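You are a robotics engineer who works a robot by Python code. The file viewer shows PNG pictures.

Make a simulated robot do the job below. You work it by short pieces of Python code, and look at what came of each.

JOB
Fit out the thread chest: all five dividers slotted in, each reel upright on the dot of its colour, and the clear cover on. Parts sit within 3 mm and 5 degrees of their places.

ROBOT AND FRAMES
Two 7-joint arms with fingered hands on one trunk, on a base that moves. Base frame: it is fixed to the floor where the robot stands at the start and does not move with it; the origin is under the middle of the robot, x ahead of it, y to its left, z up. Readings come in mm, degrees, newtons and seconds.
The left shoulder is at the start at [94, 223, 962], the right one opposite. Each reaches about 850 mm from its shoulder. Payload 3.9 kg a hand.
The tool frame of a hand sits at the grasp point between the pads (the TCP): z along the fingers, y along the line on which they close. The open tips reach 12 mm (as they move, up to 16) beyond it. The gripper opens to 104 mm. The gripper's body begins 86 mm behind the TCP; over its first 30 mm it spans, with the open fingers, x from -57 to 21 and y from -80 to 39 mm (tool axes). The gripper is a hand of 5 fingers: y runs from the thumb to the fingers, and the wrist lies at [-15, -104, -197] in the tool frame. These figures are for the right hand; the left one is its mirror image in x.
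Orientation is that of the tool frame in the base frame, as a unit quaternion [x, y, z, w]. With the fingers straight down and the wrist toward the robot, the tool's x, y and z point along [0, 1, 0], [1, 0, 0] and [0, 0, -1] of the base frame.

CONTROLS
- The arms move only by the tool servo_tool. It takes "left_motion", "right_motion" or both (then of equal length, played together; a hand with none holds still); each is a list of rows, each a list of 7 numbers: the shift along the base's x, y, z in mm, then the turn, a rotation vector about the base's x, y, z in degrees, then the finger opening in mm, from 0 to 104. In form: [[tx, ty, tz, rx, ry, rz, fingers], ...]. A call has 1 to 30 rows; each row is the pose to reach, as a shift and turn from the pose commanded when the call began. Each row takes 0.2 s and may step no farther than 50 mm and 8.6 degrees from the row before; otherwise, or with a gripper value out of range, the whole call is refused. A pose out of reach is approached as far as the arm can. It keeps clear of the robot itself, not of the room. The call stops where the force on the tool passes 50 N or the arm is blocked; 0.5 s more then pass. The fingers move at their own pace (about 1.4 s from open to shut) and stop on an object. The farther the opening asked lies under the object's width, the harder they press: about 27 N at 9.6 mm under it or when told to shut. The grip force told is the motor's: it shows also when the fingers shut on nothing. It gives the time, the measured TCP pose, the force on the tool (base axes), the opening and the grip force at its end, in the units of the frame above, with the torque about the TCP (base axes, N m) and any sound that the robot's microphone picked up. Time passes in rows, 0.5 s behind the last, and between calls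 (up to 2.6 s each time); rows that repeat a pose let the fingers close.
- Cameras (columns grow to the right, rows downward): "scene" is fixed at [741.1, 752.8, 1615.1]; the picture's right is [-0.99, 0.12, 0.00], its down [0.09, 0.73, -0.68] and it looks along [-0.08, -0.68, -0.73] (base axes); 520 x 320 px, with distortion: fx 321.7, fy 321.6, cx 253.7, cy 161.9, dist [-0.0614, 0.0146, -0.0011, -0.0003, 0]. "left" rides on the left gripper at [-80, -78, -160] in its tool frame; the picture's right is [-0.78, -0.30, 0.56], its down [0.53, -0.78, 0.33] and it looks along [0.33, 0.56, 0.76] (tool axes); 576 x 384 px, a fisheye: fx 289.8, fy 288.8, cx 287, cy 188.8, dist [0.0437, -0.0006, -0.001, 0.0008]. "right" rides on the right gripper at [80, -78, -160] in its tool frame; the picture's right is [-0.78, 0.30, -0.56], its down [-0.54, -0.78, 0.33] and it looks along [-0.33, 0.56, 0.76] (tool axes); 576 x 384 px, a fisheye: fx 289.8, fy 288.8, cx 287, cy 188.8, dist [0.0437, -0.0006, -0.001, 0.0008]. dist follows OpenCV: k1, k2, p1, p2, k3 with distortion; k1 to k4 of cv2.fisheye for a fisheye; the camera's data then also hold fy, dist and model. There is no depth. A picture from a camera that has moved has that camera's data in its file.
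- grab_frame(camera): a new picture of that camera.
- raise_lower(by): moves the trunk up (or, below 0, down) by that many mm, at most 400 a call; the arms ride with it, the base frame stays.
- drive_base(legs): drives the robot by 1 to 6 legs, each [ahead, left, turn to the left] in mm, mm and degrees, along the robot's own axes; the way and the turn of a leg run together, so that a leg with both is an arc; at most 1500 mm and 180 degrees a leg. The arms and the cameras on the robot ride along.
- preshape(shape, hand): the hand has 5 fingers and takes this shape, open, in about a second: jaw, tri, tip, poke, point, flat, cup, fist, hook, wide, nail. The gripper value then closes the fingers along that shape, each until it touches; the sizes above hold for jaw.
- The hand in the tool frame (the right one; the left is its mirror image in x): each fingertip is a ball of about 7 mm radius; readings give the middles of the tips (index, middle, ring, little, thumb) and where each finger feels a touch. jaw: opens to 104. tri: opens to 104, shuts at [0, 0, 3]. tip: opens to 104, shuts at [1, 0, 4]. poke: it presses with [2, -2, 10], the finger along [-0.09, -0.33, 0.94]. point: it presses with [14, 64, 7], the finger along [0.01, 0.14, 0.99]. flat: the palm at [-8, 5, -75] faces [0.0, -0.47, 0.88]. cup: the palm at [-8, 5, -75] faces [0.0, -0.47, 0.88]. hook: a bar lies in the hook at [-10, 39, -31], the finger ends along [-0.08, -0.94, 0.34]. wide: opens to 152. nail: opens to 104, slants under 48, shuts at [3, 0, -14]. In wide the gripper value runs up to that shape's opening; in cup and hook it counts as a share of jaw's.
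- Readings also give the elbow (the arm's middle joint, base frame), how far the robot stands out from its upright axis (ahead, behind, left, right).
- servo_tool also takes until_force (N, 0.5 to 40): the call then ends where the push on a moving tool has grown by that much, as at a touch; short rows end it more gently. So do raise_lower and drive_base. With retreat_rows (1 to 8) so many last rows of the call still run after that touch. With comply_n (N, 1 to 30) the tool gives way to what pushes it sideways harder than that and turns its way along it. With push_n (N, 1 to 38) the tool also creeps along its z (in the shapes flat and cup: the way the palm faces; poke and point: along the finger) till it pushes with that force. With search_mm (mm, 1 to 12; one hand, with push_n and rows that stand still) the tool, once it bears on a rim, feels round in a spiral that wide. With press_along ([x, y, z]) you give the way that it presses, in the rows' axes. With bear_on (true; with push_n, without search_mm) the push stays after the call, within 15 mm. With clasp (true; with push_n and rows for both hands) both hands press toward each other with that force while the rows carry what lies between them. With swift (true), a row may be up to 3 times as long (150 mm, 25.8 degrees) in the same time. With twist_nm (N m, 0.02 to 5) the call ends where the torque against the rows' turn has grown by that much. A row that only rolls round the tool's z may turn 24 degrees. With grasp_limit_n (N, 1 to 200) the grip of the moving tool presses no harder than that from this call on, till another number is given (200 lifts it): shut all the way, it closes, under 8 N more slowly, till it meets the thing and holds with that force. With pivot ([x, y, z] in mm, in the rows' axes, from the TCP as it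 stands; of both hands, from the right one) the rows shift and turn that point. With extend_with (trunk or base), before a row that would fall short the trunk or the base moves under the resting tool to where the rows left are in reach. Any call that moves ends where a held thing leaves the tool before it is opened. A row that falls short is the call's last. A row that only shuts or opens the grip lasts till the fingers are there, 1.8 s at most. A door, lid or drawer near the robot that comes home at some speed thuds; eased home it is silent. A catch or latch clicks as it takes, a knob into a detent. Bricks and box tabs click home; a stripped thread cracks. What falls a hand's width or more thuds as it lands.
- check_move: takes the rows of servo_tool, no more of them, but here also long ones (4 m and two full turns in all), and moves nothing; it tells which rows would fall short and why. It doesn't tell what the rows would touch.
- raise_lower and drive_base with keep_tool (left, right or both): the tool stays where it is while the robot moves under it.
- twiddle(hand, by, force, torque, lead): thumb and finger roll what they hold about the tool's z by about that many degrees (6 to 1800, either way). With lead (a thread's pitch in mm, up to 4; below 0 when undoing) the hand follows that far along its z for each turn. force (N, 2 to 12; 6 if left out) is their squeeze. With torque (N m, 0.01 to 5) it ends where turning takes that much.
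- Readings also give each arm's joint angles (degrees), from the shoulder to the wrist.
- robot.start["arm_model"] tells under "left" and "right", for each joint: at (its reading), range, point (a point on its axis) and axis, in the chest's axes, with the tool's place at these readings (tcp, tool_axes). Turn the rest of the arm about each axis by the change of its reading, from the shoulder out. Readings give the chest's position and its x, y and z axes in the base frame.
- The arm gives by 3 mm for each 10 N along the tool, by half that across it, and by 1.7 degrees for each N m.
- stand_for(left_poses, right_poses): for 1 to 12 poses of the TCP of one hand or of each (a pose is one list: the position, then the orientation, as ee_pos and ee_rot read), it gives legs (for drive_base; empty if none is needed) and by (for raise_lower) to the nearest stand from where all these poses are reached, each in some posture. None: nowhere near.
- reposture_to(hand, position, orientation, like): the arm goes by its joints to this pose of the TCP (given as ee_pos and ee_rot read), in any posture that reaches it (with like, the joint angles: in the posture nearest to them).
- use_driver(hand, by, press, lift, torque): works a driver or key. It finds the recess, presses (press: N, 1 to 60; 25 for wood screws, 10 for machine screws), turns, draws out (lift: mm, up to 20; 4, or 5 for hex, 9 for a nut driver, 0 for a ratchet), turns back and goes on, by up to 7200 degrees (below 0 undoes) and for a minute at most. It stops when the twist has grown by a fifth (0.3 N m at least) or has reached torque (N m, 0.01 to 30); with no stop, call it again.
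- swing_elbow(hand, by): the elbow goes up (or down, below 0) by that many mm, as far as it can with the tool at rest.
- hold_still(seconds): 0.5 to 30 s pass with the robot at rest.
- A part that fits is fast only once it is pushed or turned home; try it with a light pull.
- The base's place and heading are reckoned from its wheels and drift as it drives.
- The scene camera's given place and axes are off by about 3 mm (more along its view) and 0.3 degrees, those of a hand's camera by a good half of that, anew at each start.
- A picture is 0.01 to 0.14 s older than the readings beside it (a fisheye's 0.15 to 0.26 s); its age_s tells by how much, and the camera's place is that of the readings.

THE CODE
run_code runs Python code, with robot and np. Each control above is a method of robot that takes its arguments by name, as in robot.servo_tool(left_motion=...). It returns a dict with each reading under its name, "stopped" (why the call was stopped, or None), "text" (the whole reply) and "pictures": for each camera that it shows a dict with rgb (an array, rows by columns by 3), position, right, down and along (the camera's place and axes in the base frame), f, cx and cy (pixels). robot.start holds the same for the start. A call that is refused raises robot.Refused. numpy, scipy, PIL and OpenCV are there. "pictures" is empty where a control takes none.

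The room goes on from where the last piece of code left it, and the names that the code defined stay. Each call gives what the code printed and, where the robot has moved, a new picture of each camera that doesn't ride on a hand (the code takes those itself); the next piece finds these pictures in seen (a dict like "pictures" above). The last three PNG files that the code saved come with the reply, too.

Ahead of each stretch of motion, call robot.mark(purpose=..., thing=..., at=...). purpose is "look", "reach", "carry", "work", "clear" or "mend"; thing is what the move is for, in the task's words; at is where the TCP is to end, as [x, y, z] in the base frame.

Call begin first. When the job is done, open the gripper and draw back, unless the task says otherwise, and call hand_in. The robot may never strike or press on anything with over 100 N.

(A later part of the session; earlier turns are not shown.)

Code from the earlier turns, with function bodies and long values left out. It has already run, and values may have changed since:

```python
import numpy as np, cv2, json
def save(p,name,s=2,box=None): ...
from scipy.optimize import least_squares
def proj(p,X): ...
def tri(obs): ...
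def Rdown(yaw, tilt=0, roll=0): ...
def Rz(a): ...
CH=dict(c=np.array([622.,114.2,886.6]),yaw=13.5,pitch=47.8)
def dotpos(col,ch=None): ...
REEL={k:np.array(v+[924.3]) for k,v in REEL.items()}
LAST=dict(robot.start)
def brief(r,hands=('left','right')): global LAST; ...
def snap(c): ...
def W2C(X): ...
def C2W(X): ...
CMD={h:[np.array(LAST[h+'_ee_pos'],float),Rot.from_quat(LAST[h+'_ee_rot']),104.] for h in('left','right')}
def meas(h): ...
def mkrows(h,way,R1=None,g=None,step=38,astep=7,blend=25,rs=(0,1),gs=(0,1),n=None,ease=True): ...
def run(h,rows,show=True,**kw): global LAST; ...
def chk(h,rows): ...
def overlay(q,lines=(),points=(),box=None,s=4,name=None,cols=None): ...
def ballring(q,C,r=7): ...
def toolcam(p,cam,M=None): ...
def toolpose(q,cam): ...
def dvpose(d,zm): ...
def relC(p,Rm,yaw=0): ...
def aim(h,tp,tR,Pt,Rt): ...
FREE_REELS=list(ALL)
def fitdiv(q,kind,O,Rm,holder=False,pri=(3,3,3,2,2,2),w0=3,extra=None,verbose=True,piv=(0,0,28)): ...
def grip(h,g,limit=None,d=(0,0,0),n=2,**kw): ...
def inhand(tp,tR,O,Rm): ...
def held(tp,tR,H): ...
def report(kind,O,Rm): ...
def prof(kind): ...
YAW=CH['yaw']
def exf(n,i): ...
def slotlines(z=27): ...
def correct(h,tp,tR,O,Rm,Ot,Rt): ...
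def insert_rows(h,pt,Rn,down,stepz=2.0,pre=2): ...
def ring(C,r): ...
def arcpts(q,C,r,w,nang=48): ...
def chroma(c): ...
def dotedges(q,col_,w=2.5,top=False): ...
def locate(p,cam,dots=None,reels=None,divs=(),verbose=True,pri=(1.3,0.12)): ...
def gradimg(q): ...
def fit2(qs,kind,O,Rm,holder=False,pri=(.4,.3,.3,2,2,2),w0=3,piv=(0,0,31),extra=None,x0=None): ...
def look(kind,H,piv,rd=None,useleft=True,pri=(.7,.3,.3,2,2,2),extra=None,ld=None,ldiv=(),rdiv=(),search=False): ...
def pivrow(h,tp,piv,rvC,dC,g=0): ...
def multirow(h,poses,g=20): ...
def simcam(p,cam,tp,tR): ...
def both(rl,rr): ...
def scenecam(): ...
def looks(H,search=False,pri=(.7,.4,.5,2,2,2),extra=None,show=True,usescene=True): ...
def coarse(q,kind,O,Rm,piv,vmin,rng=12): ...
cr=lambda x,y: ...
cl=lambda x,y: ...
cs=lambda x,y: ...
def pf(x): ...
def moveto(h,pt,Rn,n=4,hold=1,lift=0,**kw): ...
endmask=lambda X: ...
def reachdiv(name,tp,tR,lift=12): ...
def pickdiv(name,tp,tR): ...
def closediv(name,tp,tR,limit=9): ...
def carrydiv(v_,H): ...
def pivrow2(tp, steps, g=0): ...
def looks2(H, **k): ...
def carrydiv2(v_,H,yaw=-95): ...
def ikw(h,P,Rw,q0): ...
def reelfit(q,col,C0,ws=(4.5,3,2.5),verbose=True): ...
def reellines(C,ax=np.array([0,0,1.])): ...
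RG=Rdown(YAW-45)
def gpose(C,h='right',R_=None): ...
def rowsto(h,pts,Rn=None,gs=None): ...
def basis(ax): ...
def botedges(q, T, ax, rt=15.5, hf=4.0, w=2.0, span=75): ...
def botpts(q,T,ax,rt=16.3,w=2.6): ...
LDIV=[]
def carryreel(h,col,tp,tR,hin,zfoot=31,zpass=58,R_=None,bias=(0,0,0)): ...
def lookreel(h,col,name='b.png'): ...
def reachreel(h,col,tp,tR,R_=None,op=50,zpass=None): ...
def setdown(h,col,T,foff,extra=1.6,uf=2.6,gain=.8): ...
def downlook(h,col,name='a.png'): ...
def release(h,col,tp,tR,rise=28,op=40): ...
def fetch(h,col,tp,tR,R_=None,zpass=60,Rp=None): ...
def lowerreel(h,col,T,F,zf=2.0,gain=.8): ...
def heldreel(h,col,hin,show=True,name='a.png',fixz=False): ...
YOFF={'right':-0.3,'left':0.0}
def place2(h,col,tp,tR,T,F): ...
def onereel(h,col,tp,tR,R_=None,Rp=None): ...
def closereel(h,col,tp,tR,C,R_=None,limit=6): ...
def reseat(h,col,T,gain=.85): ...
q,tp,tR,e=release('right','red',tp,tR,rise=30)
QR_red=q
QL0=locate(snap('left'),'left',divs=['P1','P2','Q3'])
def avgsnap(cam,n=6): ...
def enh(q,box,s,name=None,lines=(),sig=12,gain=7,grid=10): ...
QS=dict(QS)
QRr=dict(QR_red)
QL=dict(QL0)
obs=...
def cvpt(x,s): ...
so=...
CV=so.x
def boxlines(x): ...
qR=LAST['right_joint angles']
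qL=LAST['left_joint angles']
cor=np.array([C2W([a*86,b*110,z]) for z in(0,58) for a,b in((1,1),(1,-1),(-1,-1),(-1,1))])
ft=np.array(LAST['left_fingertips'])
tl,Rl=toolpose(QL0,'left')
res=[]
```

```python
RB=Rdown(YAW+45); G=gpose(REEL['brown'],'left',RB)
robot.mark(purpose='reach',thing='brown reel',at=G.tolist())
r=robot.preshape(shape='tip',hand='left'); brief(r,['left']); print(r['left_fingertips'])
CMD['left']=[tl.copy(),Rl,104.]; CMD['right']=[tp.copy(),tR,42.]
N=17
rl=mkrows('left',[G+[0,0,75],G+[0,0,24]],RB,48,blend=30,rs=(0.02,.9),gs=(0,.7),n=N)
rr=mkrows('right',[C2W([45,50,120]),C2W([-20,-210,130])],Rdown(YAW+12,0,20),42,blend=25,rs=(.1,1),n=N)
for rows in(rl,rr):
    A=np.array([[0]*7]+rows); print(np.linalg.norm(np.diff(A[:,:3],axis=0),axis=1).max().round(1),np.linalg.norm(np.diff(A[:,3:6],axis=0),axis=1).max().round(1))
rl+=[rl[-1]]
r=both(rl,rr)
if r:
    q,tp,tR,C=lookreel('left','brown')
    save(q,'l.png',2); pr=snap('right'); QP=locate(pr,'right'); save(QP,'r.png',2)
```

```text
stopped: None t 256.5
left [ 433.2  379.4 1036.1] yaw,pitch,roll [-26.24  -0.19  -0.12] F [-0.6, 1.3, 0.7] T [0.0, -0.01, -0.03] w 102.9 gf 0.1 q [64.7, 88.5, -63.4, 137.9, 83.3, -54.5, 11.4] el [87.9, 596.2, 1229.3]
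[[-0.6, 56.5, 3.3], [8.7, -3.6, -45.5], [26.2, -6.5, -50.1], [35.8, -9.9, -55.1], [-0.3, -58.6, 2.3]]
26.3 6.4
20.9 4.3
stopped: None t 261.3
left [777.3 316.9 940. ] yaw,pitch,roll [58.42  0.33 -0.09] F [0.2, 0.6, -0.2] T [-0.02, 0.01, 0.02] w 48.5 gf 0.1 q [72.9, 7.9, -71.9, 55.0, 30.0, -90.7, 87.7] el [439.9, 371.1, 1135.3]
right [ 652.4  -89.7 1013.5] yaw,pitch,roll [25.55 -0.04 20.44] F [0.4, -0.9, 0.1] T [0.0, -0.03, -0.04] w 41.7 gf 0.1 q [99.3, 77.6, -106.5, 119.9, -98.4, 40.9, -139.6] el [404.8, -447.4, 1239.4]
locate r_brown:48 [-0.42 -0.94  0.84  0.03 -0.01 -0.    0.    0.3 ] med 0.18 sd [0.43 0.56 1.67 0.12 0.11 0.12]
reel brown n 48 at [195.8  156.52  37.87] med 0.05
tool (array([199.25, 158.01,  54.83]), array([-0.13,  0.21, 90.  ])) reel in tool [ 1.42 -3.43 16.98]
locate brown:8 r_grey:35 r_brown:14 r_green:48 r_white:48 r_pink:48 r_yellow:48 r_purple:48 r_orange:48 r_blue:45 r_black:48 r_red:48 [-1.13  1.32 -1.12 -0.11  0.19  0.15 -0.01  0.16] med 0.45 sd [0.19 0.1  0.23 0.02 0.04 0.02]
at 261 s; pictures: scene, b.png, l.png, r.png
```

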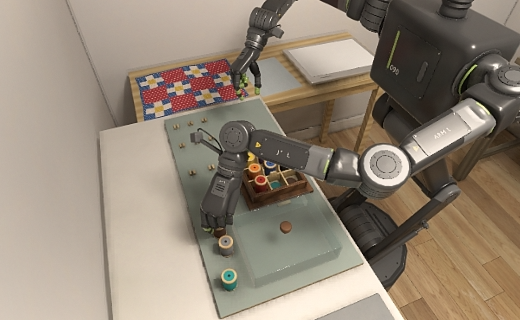

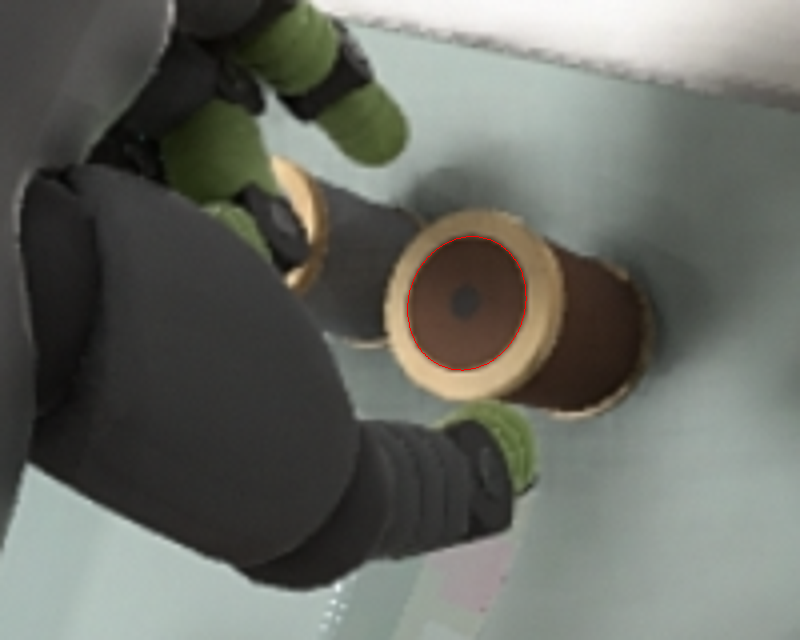

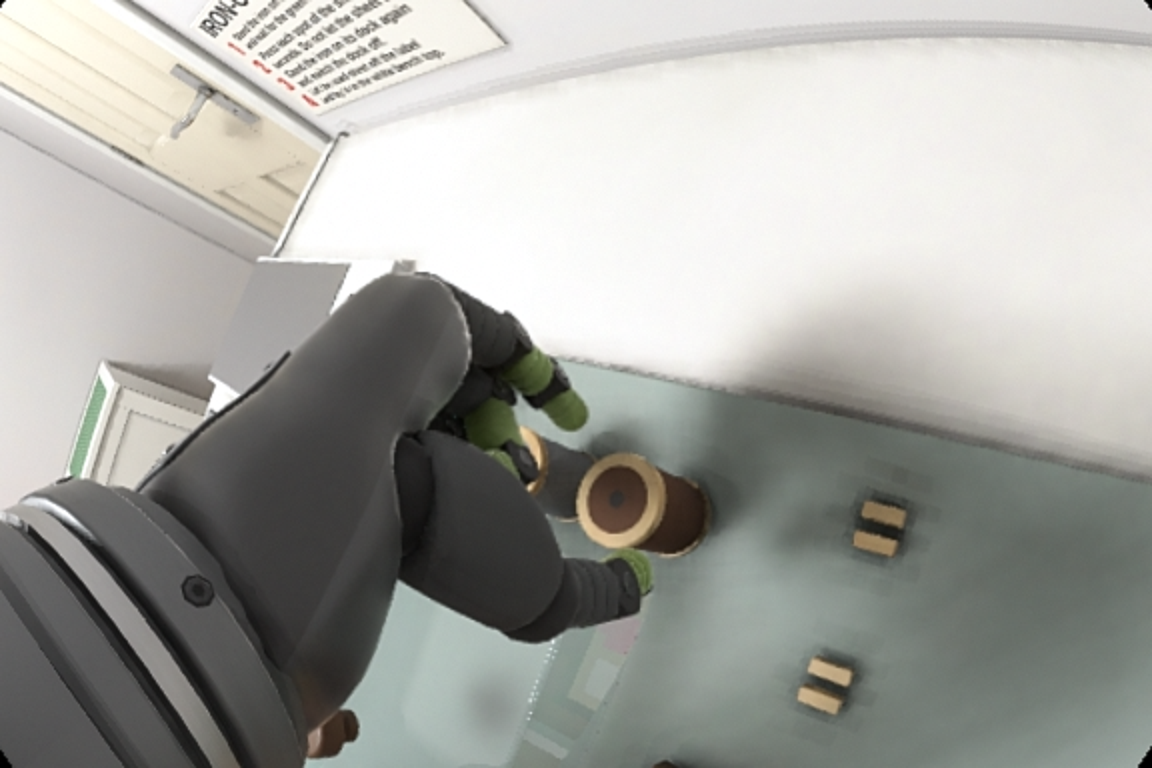

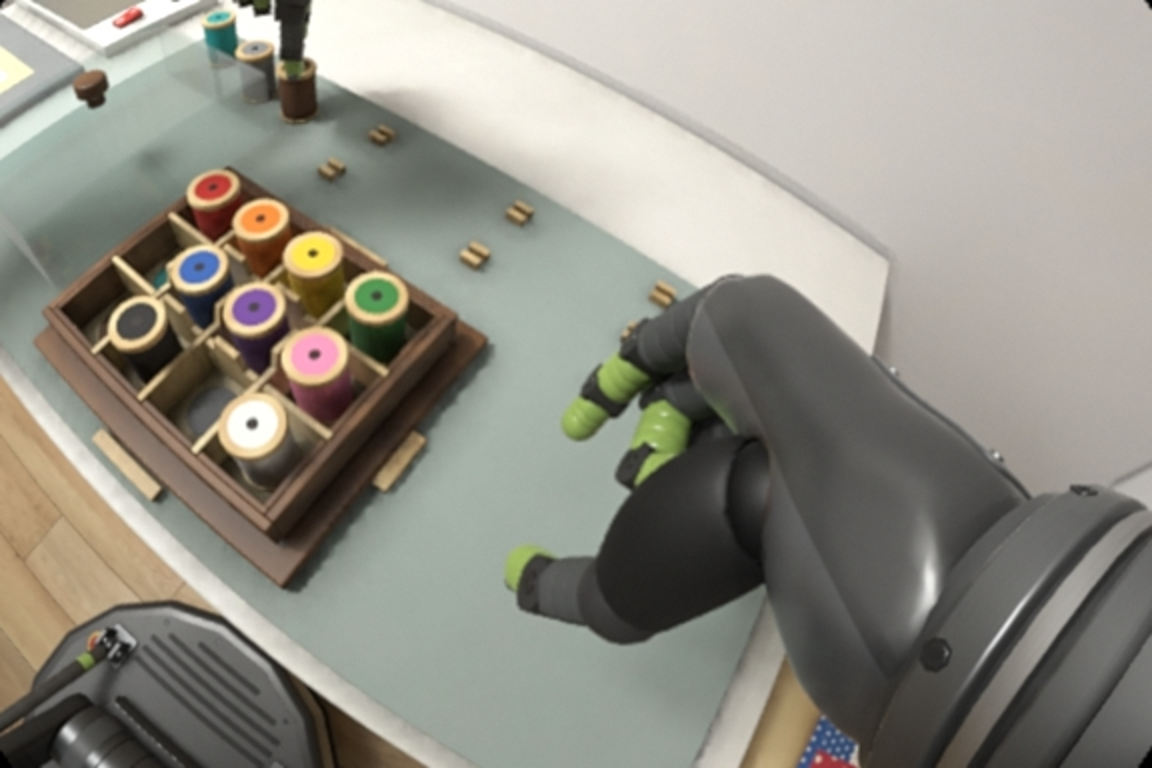

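```python
def downclose(h,col,tp,tR,C,R_,op=45,limit=6,uf=None):
    G=gpose(C,h,R_); pt,Rn=aim(h,tp,tR,G,R_); p0=CMD[h][0]; d=(pt-p0)*[.85,.85,0]; d[2]=G[2]-(meas(h)[0][2]+tp[2])/2+0.3; pt=p0+d; print(' move',d.round(1))
    rows=mkrows(h,[np.r_[pt[:2],p0[2]-8],pt],Rn,op,step=9,blend=5,rs=(0,.5),gs=(0,.6))
    if uf:
        r=run(h,rows,until_force=uf)
        if r.get('stopped'): return False,None,tp,tR,None
        if r.get(h+'_touch'): print('touch',r[h+'_touch']); return False,None,tp,tR,None
        rows=[[0,0,0,0,0,0,0]]
    else: rows+=[rows[-1][:6]+[0]]
    r=run(h,rows,grasp_limit_n=limit); print(r.get(h+'_touch'),r[h+'_fingertips'])
    if col in FREE_REELS: FREE_REELS.remove(col)
    p=snap(h); q=locate(p,h,divs=LDIV); tp,tR=toolpose(q,h)
    C,n=reelfit(q,col,C,verbose=False); hin=tR.inv().apply(C-tp); print('tool',relC(tp,tR,-45),'reading',relC(*meas(h),-45)[0],'in hand',hin.round(2),n)
    ok=n>20 and 25<r[h+'_gripper_width']<33.5 and abs(hin[0])<3.5 and -8.5<hin[2]<-0.5
    if not ok: print('CHECK GRIP')
    save(p,'b.png',4,box=(196,130,426,330))
    return ok,q,tp,tR,hin
ok,q,tp,tR,hin=downclose('left','brown',tp,tR,C,RB)
print(ok)
```

```text
move [ -2.1  -1.2 -20.8]
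stopped: None t 263.9
left [775.1 315.  920.2] yaw,pitch,roll [58.42 -0.38  0.35] F [0.2, -0.2, 0.5] T [-0.03, -0.04, 0.01] w 30.9 gf 5.8 q [71.7, 7.6, -74.7, 54.0, 30.3, -88.6, 89.6] el [436.0, 371.7, 1131.0]
[[-0.5, 17.3, 3.8], None, None, None, [-0.3, -17.6, 2.3]] [[0.9, 22.7, 4.0], [8.5, -3.3, -51.9], [24.7, -7.0, -60.7], [36.1, -8.7, -66.0], [0.1, -22.5, 3.1]]
locate  [0. 0. 0. 0. 0. 0. 0. 0.] med None sd [1.3  1.3  1.3  0.12 0.12 0.12]
tool (array([194.85, 156.58,  36.46]), array([ 0.25, -0.24, 90.16])) reading [195.32 157.62  35.36] in hand [-0.63 -1.   -1.41] 48
True
at 264 s; pictures: scene, b.png
```

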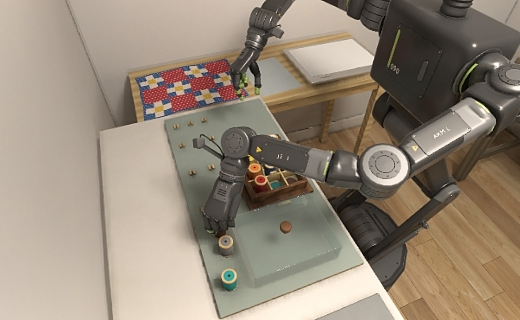

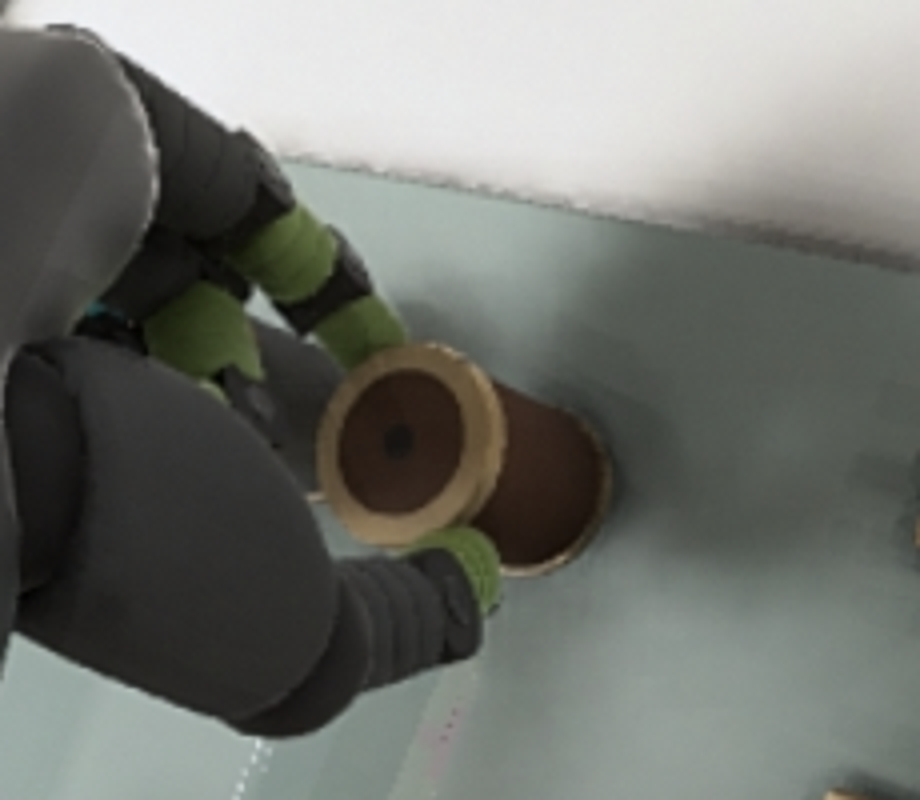

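```python
def carryreel(h,col,tp,tR,hin,zfoot=31,zpass=58,R_=None,bias=(0,0,0)):
    R_=RG if R_ is None else R_
    D=dotpos(col); Tt=D+[0,0,zfoot+50]; Pt=Tt-R_.apply(hin)+np.array(bias)
    pt,Rn=aim(h,tp,tR,Pt,R_); p0=CMD[h][0]
    zp=pt[2]+zpass-zfoot
    robot.mark(purpose='carry',thing=col+' reel',at=(Pt-[0,0,zfoot]).tolist())
    rows=mkrows(h,[np.r_[p0[:2],zp+6],np.r_[pt[:2],zp+4],pt],Rn,step=36,astep=8,blend=22,rs=(.16,.9)); rows+=[rows[-1]]
    t=chk(h,rows)
    if 'every row' not in t: print('NOT RUN',t); return None
    r=run(h,rows); print(len(rows),r.get(h+'_touch')); return r
def second(col,q,T,name='c.png'):
    # the parked right camera as a second view of the reel's top
    qp=locate(snap('right'),'right',verbose=False); T2,n2=reelfit(qp,col,T,verbose=False)
    X=T
    if n2>=12:
        X,res=tri([(q,proj(q,T)[0]),(qp,proj(qp,T2)[0])]); print(' two views',(W2C(X)-W2C(dotpos(col))).round(2),n2,res)
    else: print(' second view: too few edges',n2)
    uv=proj(qp,T)[0]; overlay(qp,[ring(X,12.1),ring(X-[0,0,50],17.2)],box=(int(max(0,uv[0]-40)),int(max(0,uv[1]-40)),int(uv[0]+60),int(uv[1]+60)),s=7,name=name)
    return X,n2
hin[2]=-2.2
r=carryreel('left','brown',tp,tR,hin,zfoot=33,zpass=62,R_=Rdown(YAW-42))
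if r:
    q,tp,tR,T,F=heldreel('left','brown',hin); X,n2=second('brown',q,T)
```

```text
stopped: None t 268.2
left [560.3 175.8 964.5] yaw,pitch,roll [-28.66   0.06  -0.1 ] F [-0.1, -0.1, 0.1] T [0.01, -0.01, 0.02] w 30.7 gf 6.3 q [66.1, 36.9, -75.5, 121.5, 49.7, -70.1, 40.5] el [339.4, 509.0, 1120.4]
18 [[-1.1, 17.2, 3.9], None, None, None, [0.1, -17.1, 3.3]]
locate grey:23 r_green:48 r_white:48 r_pink:48 r_yellow:48 r_purple:48 r_orange:17 r_blue:47 r_black:48 [ 1.66 -0.53 -1.81  0.02  0.08  0.01  0.46  0.31] med 0.43 sd [0.23 0.24 0.19 0.05 0.05 0.03]
 ymid -0.2 y -1.25 dz 1.63
tool (array([-47.59,  70.57,  81.16]), array([-0.2 ,  0.02,  2.82])) reading [-45.99  72.28  79.66]
 top-dot [-0.27 -1.48 81.73] 48 foot-dot [-1.28 -1.11 31.74] 29 in hand [-0.49 -0.46 -0.57]
 two views [-1.09 -1.49 83.11] 48 [array([-0.2, -0. ]), array([-0. ,  0.1])]
at 268 s; pictures: scene, a.png, c.png
```

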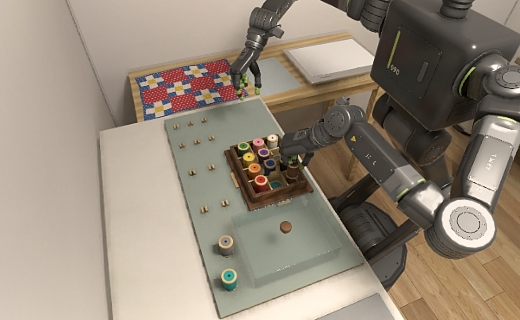

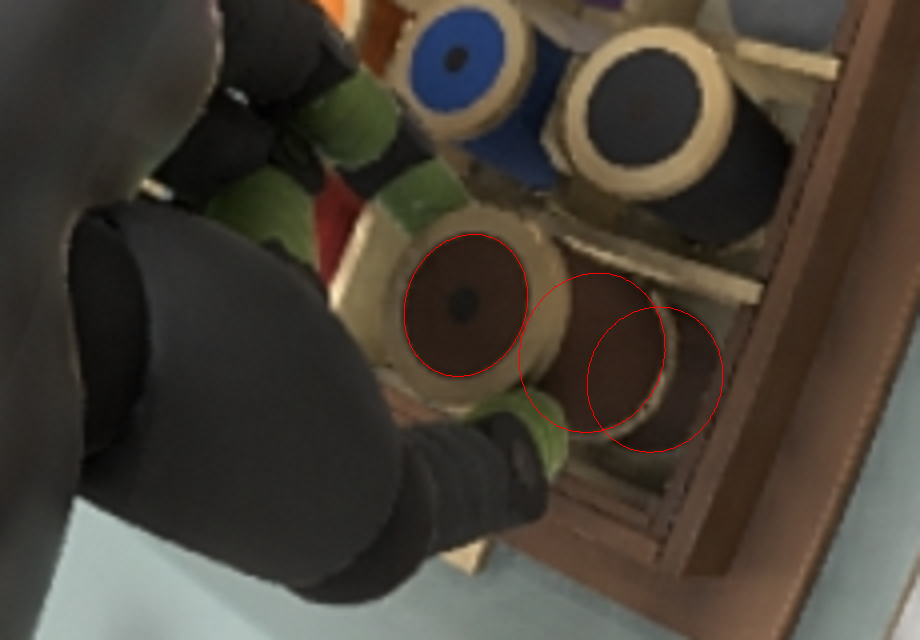

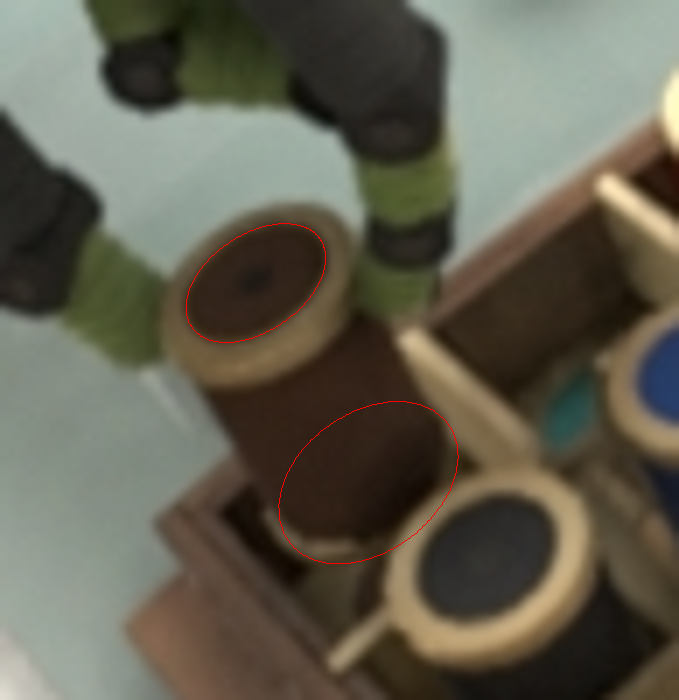

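```python
YOFF['left']=-0.9
hin=tR.inv().apply(X-tp); q,tp,tR,T,F=heldreel('left','brown',hin,show=False,fixz=True)
q,tp,tR,T,e=place2('left','brown',tp,tR,T,F)
X,n2=second('brown',q,T)
```

```text
locate grey:23 r_green:48 r_white:48 r_pink:48 r_yellow:48 r_purple:48 r_orange:16 r_blue:48 r_black:48 [ 1.64 -0.57 -1.83  0.01  0.09  0.02  0.45  0.31] med 0.42 sd [0.23 0.24 0.19 0.05 0.05 0.03]
tool (array([-47.6 ,  70.57,  81.18]), array([-0.18,  0.02,  2.82])) reading [-45.99  72.28  79.66]
 top-dot [-1.22 -1.53 83.14] 48 foot-dot [-1.85 -1.14 33.15] 29 in hand [-1.16 -1.13 -1.96]
stopped: None t 269.5
left [561.1 177.8 933.8] yaw,pitch,roll [-28.56   0.06  -0.1 ] F [0.1, 0.5, 0.1] T [0.01, 0.0, -0.03] w 30.3 gf 6.2 q [62.5, 37.1, -77.2, 119.7, 45.6, -67.1, 39.9] el [331.3, 506.7, 1106.2]
[[-1.3, 17.7, 3.2], None, None, None, [0.3, -16.6, 3.2]]
locate grey:22 teal:10 r_green:48 r_white:48 r_pink:48 r_yellow:48 r_purple:48 r_orange:19 r_blue:42 r_black:48 [ 1.02  0.69 -3.96  0.07  0.01  0.01  0.44  0.33] med 0.4 sd [0.19 0.19 0.18 0.05 0.04 0.02]
tool (array([-46.65,  72.7 ,  52.36]), array([-0.13,  0.06,  2.84])) reading [-44.75  74.04  48.96]
 top-dot [-0.49  0.95 54.31] 48 foot-dot [-0.01  0.87  4.32] 29 in hand [-1.06 -1.53 -1.96]
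stopped: stopped in row 4 (left hand): the force on the tool changed by as much as was asked; the commanded pose now lies on the row's line, as far along as the tool got t 270.8
left [563.  176.5 932.1] yaw,pitch,roll [-28.66   0.06  -0.1 ] F [-0.3, -0.2, 0.4] T [0.01, 0.01, -0.01] w 30.5 gf 6.1 q [62.3, 36.8, -77.2, 119.3, 45.4, -66.8, 39.8] el [333.0, 508.0, 1099.2]
[[-1.3, 16.6, 4.3], None, None, None, [0.5, -16.7, 2.9]]
locate grey:21 teal:13 r_green:48 r_white:48 r_pink:48 r_yellow:48 r_purple:48 r_orange:17 r_blue:41 r_black:48 [ 1.54  0.49 -1.13  0.14 -0.09  0.06  0.51  0.33] med 0.44 sd [0.19 0.18 0.15 0.05 0.04 0.02]
DOWN brown [ 1.12 -0.46 50.1 ] 48 in hand [-0.82 -1.63 -2.01] tool [-45.11  71.05  48.09]
 two views [ 1.29 -0.42 50.01] 48 [array([-0.1, -0. ]), array([-0. ,  0.1])]
at 271 s; pictures: scene, d.png, c.png
```

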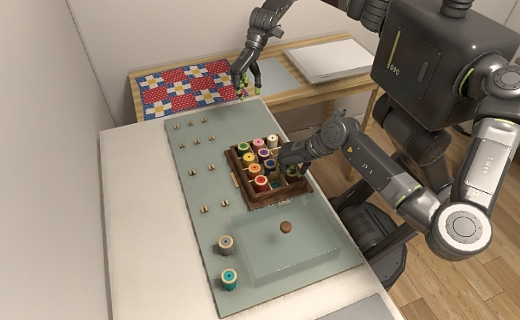

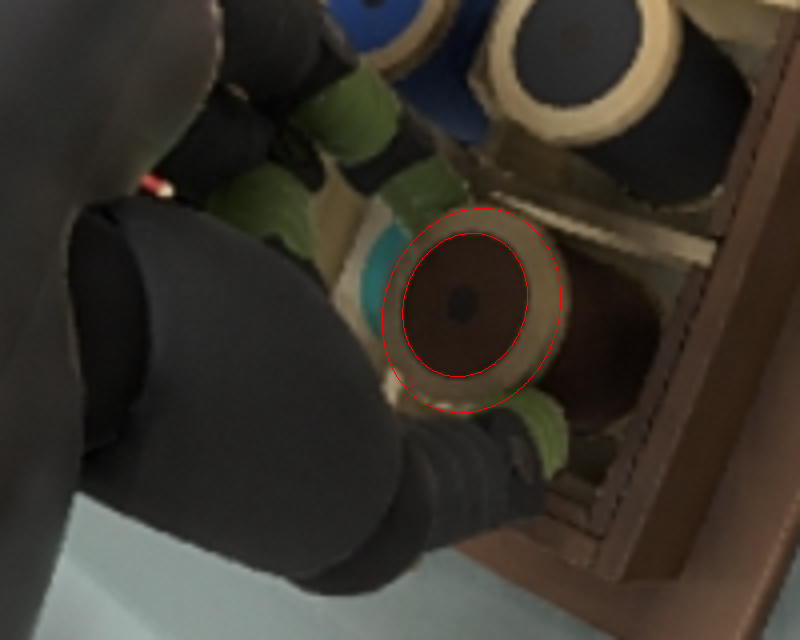

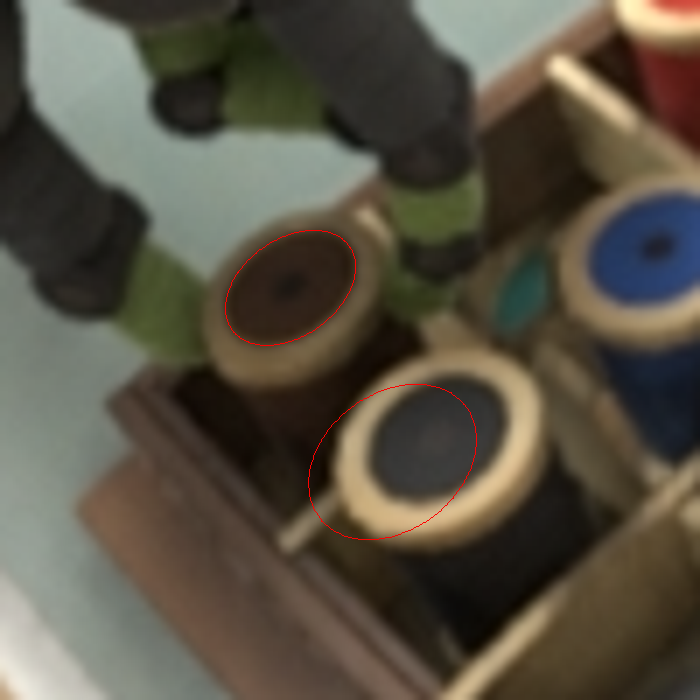

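```python
q,tp,tR,e=release('left','brown',tp,tR,rise=28)
def hoverreel(h,col,tp,tR,R_,op=47,dz=22,zc=92):
    G=gpose(REEL[col],h,R_); pt,Rn=aim(h,tp,tR,G+[0,0,dz],R_); p0=CMD[h][0]
    robot.mark(purpose='reach',thing=col+' reel',at=G.tolist())
    zp=CH['c'][2]+zc; d=(pt-p0)*[1,1,0]; d/=np.linalg.norm(d)
    rows=mkrows(h,[np.r_[p0[:2]+d[:2]*20,zp],np.r_[pt[:2],zp],pt],Rn,op,step=36,blend=24,rs=(0,.8),gs=(0,.5)); rows+=[rows[-1]]
    t=chk(h,rows)
    if 'every row' not in t: print('NOT RUN',t); return None
    r=run(h,rows); print(len(rows),r.get(h+'_touch'),r[h+'_fingertips'])
    return lookreel(h,col)
RGy=Rdown(YAW-71)
out=hoverreel('left','grey',tp,tR,RGy)
if out:
    q,tp,tR,C=out
    enh(q,(200,100,480,384),4,'a.png',boxlines(CV),gain=2,sig=25)
```

```text
stopped: None t 272.9
left [562.7 175.9 960.1] yaw,pitch,roll [-28.56   0.     0.  ] F [0.1, -0.9, 0.8] T [0.0, 0.03, -0.04] w 40.7 gf 0.1 q [65.1, 36.7, -75.3, 120.6, 49.0, -69.7, 39.8] el [339.4, 506.7, 1115.7]
locate grey:23 teal:21 r_green:48 r_white:48 r_pink:48 r_yellow:48 r_purple:48 r_orange:15 r_blue:46 r_black:48 [ 1.93  1.34 -1.72  0.09 -0.08  0.02  0.46  0.33] med 0.41 sd [0.22 0.22 0.16 0.05 0.05 0.02]
tool (array([-44.73,  71.19,  75.62]), array([-0.21, -0.04,  2.85])) expected [-45.1  71.   76.1]
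PLACED brown [ 1.05 -0.35 50.1 ] 48
stopped: None t 275.6
left [762.6 366.1 940.9] yaw,pitch,roll [-57.59   0.06  -0.22] F [-0.6, -0.2, 1.1] T [-0.02, 0.01, 0.0] w 44.9 gf 0.0 q [75.1, 18.4, -62.8, 32.5, 97.1, -72.1, -66.1] el [417.9, 430.0, 1153.7]
12 None [[-0.2, 29.3, 3.8], [8.9, -4.3, -47.8], [24.8, -7.0, -54.9], [35.9, -8.4, -61.9], [-0.1, -30.8, 2.8]]
locate teal:14 r_grey:48 r_teal:40 r_orange:15 r_red:48 r_brown:15 [-0.53  0.65 -2.75  0.23  0.22  0.07  0.68  0.38] med 0.25 sd [0.19 0.24 0.13 0.05 0.05 0.02]
reel grey n 48 at [193.29 211.18  37.87] med 0.06
tool (array([193.19, 209.62,  57.35]), array([ -0.19,   0.47, -26.29])) reel in tool [ 0.76 -1.42 19.48]
at 276 s; pictures: scene, c.png, b.png, a.png
```

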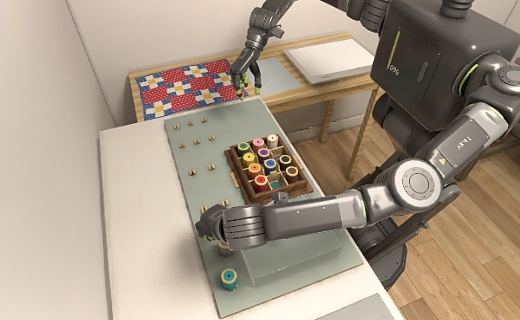

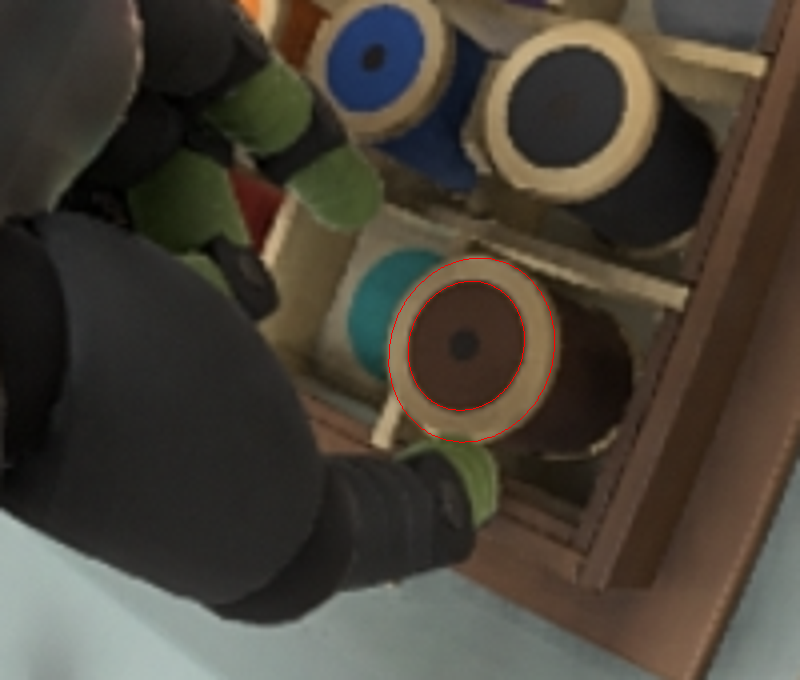

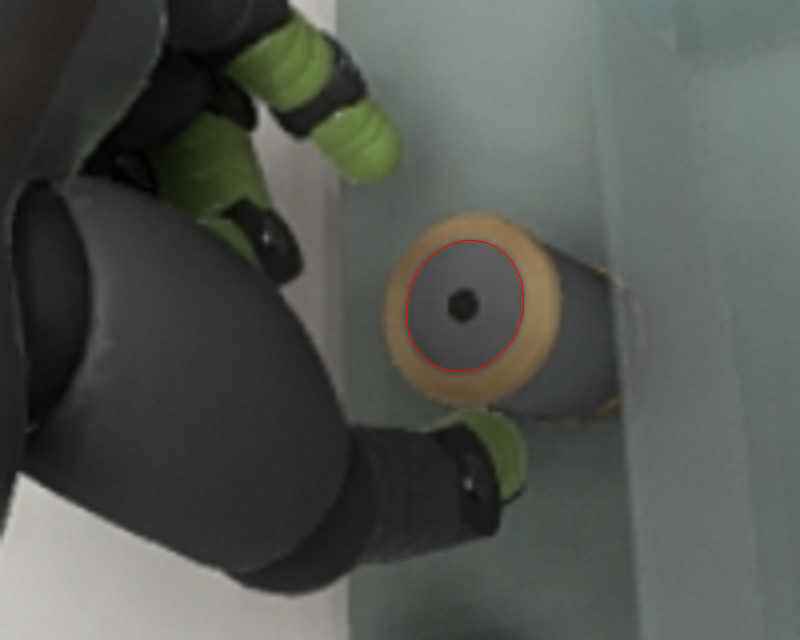

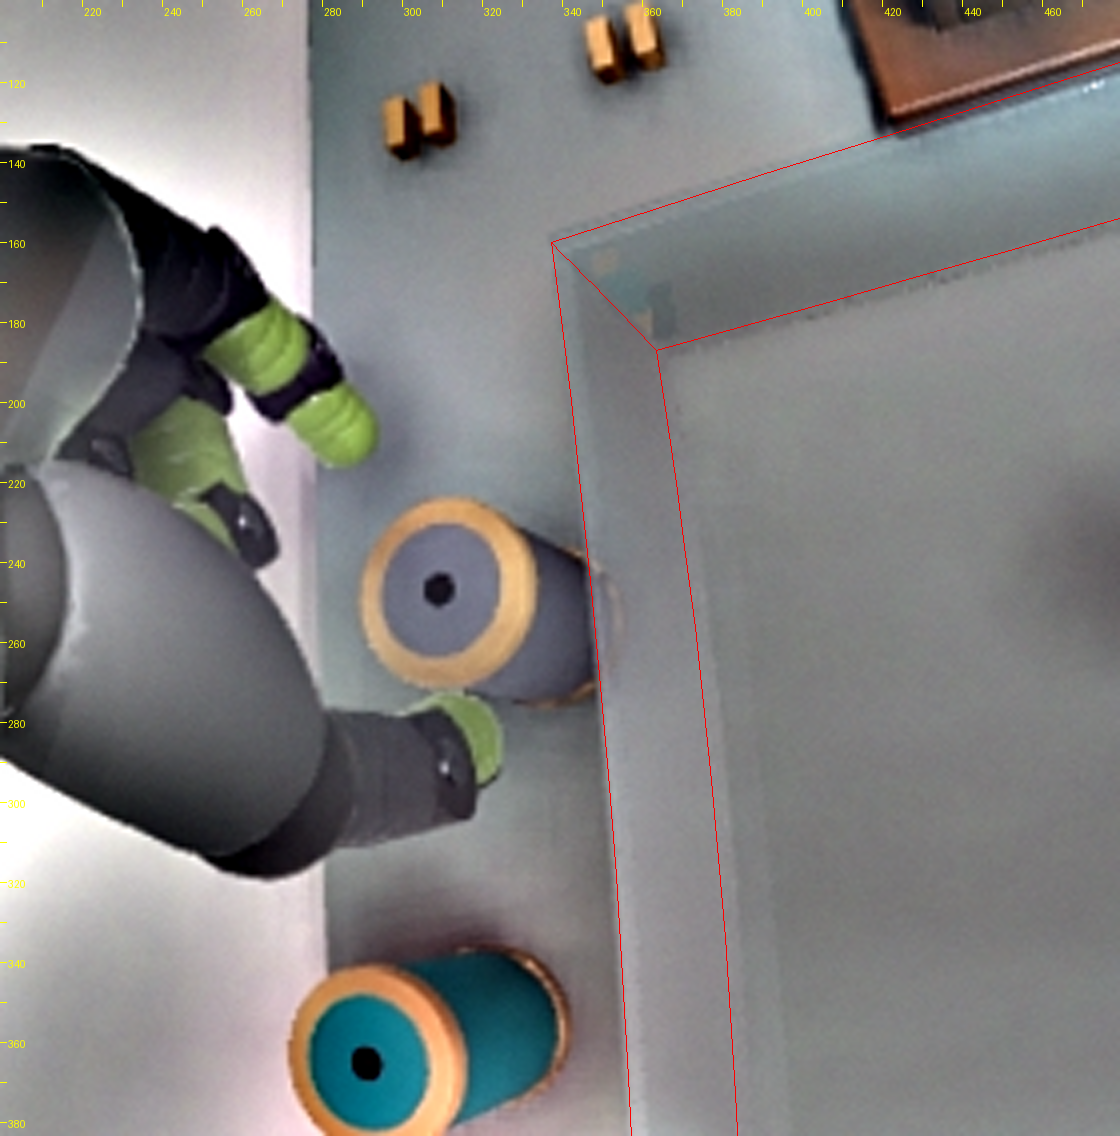

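```python
QL_grey=dict(q); QL_grey['rgb']=avgsnap('left')['rgb']
DZ=3.5
ok,q,tp,tR,hin=downclose('left','grey',tp,tR,C,RGy,op=44,uf=3.5)
print(ok)
if ok:
    r=carryreel('left','grey',tp,tR,hin,zfoot=42,zpass=64,R_=Rdown(YAW-47))
    if r:
        q,tp,tR,T,F=heldreel('left','grey',hin); X,n2=second('grey',q,T)
```

```text
move [  0.2   0.6 -22. ]
stopped: None t 277.1
left [763.5 366.8 917.4] yaw,pitch,roll [-57.01  -0.24   0.41] F [0.4, 0.4, 0.3] T [0.0, -0.04, 0.01] w 43.8 gf 0.0 q [72.9, 17.9, -62.2, 31.3, 96.6, -69.7, -68.0] el [415.1, 425.3, 1142.7]
stopped: None t 278.2
left [763.4 367.1 917.4] yaw,pitch,roll [-57.01  -0.1    0.33] F [0.6, 0.3, 0.1] T [0.04, -0.02, -0.01] w 28.0 gf 5.6 q [72.9, 17.9, -62.2, 31.3, 96.6, -69.8, -68.0] el [416.3, 426.8, 1141.2]
[[0.1, 18.0, 4.2], None, None, None, [-0.1, -17.9, 4.0]] [[0.9, 21.6, 3.9], [8.9, -3.1, -50.2], [25.5, -7.0, -58.1], [36.0, -8.1, -64.5], [-0.3, -22.4, 2.1]]
locate teal:12 r_teal:33 r_red:26 [ 1.02 -1.26 -2.48  0.02  0.12  0.16  0.65  0.35] med 0.17 sd [0.29 0.48 0.16 0.11 0.09 0.03]
tool (array([193.4 , 209.69,  33.39]), array([  0.06,  -0.22, -25.67])) reading [196.08 211.01  32.56] in hand [ 0.57 -0.54 -4.47] 38
True
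stopped: None t 281.5
left [580.7  83.  971.3] yaw,pitch,roll [-33.69   0.2    0.11] F [0.3, -0.5, -1.3] T [-0.02, -0.01, 0.01] w 27.9 gf 6.2 q [72.3, 21.0, -81.5, 112.2, 49.9, -70.4, 44.0] el [403.7, 439.4, 1133.1]
15 [[0.2, 18.2, 4.5], None, None, None, [-0.1, -17.2, 3.2]]
locate teal:13 r_white:48 r_pink:42 r_purple:15 r_black:33 r_red:48 r_brown:48 [-0.47 -0.79 -4.51  0.04 -0.19  0.05  0.57  0.4 ] med 0.39 sd [0.24 0.3  0.15 0.07 0.05 0.02]
 ymid -1.3 y -0.3 dz -1.5
tool (array([-48.95, -23.72,  90.61]), array([ 0.17, -0.25, -2.23])) reading [-47.77 -22.72  86.46]
 top-dot [-1.49  1.22 96.58] 36 foot-dot [-1.66  2.05 46.58] 27 in hand [ 0.28 -1.05 -5.97]
 two views [-1.1   1.29 96.32] 37 [array([-0.3,  0. ]), array([-0. ,  0.2])]
at 281 s; pictures: scene, b.png, a.png, c.png
```

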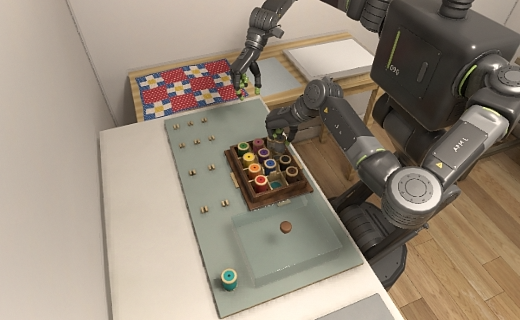

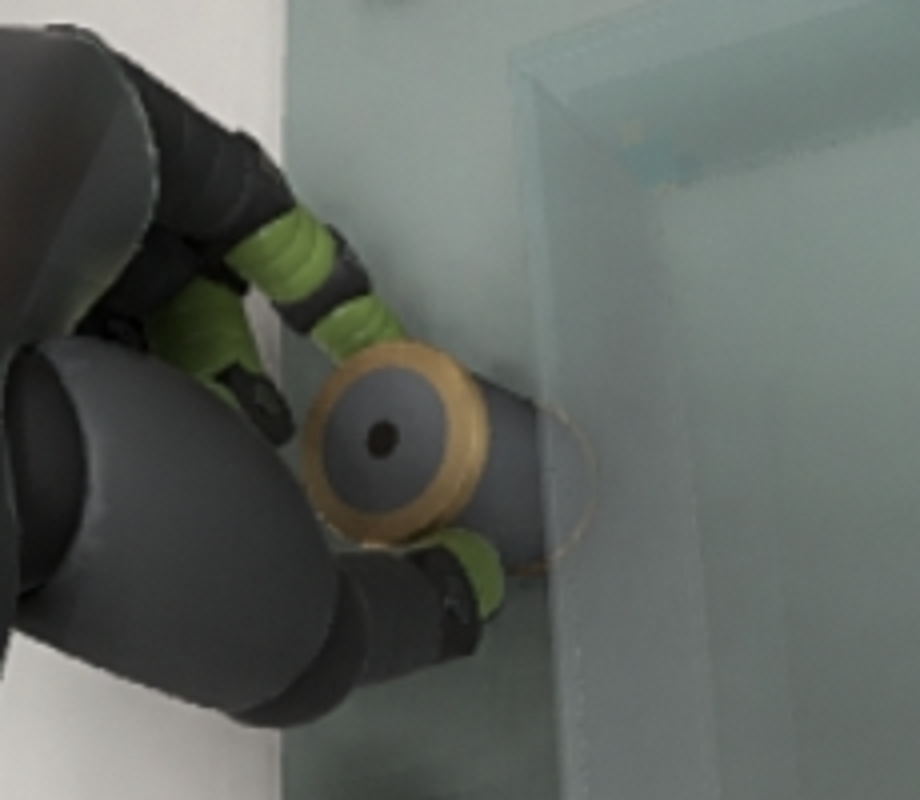

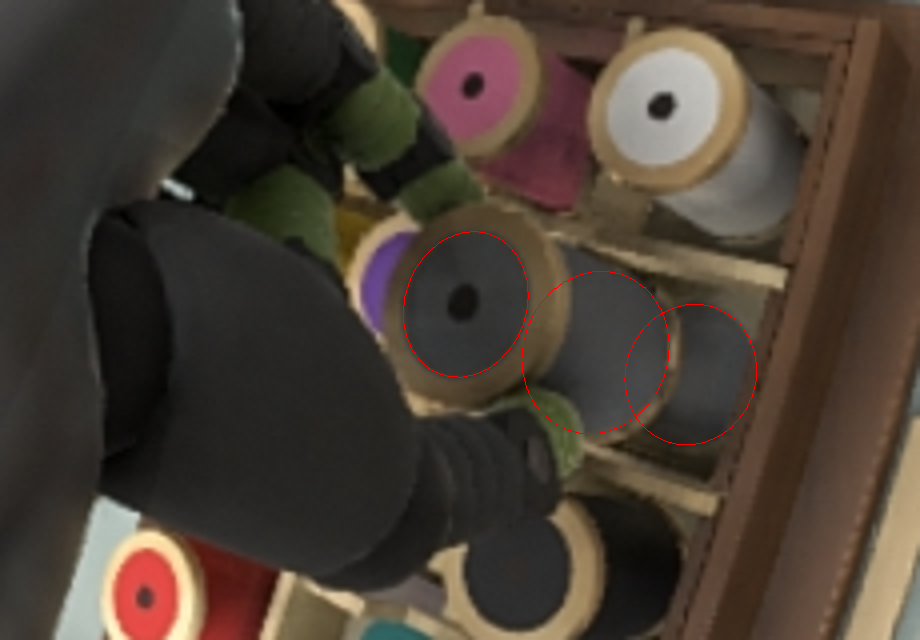

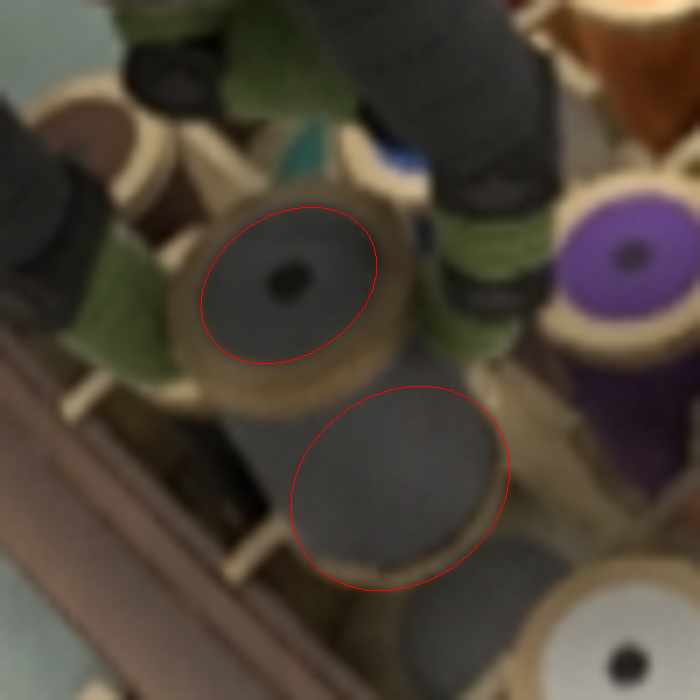

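```python
hin=tR.inv().apply(X-tp); q,tp,tR,T,F=heldreel('left','grey',hin,show=False,fixz=True)
dzr=(meas('left')[0][2]-tp[2])*0.4; T=T+[0,0,dzr]; F=F+[0,0,dzr]; tp=tp+[0,0,dzr]
q,tp,tR,T,e=place2('left','grey',tp,tR,T,F)
X,n2=second('grey',q,T)
```

```text
locate teal:11 r_white:48 r_pink:42 r_purple:15 r_black:33 r_red:48 r_brown:48 [-0.45 -0.68 -4.55  0.06 -0.19  0.05  0.6   0.39] med 0.39 sd [0.23 0.31 0.15 0.07 0.05 0.02]
tool (array([-48.97, -23.7 ,  90.61]), array([ 0.15, -0.27, -2.24])) reading [-47.77 -22.72  86.46]
 top-dot [-1.34  1.23 96.33] 36 foot-dot [-1.61  1.98 46.34] 25 in hand [ 0.39 -0.93 -5.72]
stopped: None t 283.0
left [584.2  82.3 930.4] yaw,pitch,roll [-33.79   0.2    0.11] F [-0.1, 0.5, -0.6] T [0.01, 0.0, 0.02] w 27.9 gf 6.0 q [67.9, 20.8, -84.0, 109.6, 44.9, -66.7, 43.3] el [398.0, 439.3, 1110.2]
[[0.7, 18.2, 4.3], None, None, None, [-0.1, -16.5, 3.3]]
locate teal:11 r_white:48 r_pink:26 r_black:26 r_brown:33 [ 0.1  -0.66 -2.54 -0.01 -0.07  0.06  0.42  0.43] med 0.3 sd [0.36 0.28 0.15 0.07 0.1  0.04]
tool (array([-46.84, -25.03,  47.45]), array([ 0.21, -0.05, -2.25])) reading [-44.52 -24.22  45.56]
 top-dot [ 0.85 -0.08 53.17] 35 foot-dot [0.55 0.22 3.17] 27 in hand [ 0.43 -0.92 -5.72]
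stopped: stopped in row 4 (left hand): the force on the tool changed by as much as was asked; the commanded pose now lies on the row's line, as far along as the tool got t 284.2
left [582.3  81.3 929.5] yaw,pitch,roll [-33.79   0.2    0.11] F [0.2, -0.6, 0.8] T [0.03, -0.03, -0.02] w 27.5 gf 5.6 q [67.7, 20.9, -84.0, 109.7, 44.6, -66.7, 43.4] el [397.3, 438.3, 1108.8]
[[-0.6, 16.5, 4.5], None, None, None, [-1.0, -17.6, 2.8]]
locate teal:12 r_white:48 r_pink:25 r_black:27 r_brown:33 [ 1.18 -0.09 -2.03  0.04 -0.01  0.02  0.39  0.39] med 0.31 sd [0.33 0.29 0.15 0.08 0.09 0.04]
DOWN grey [ 0.27  0.16 50.1 ] 37 in hand [ 0.73 -0.97 -5.7 ] tool [-47.61 -25.03  44.4 ]
 two views [ 0.07  0.21 50.51] 23 [array([-0.1,  0. ]), array([-0. ,  0.1])]
at 284 s; pictures: scene, d.png, c.png
```

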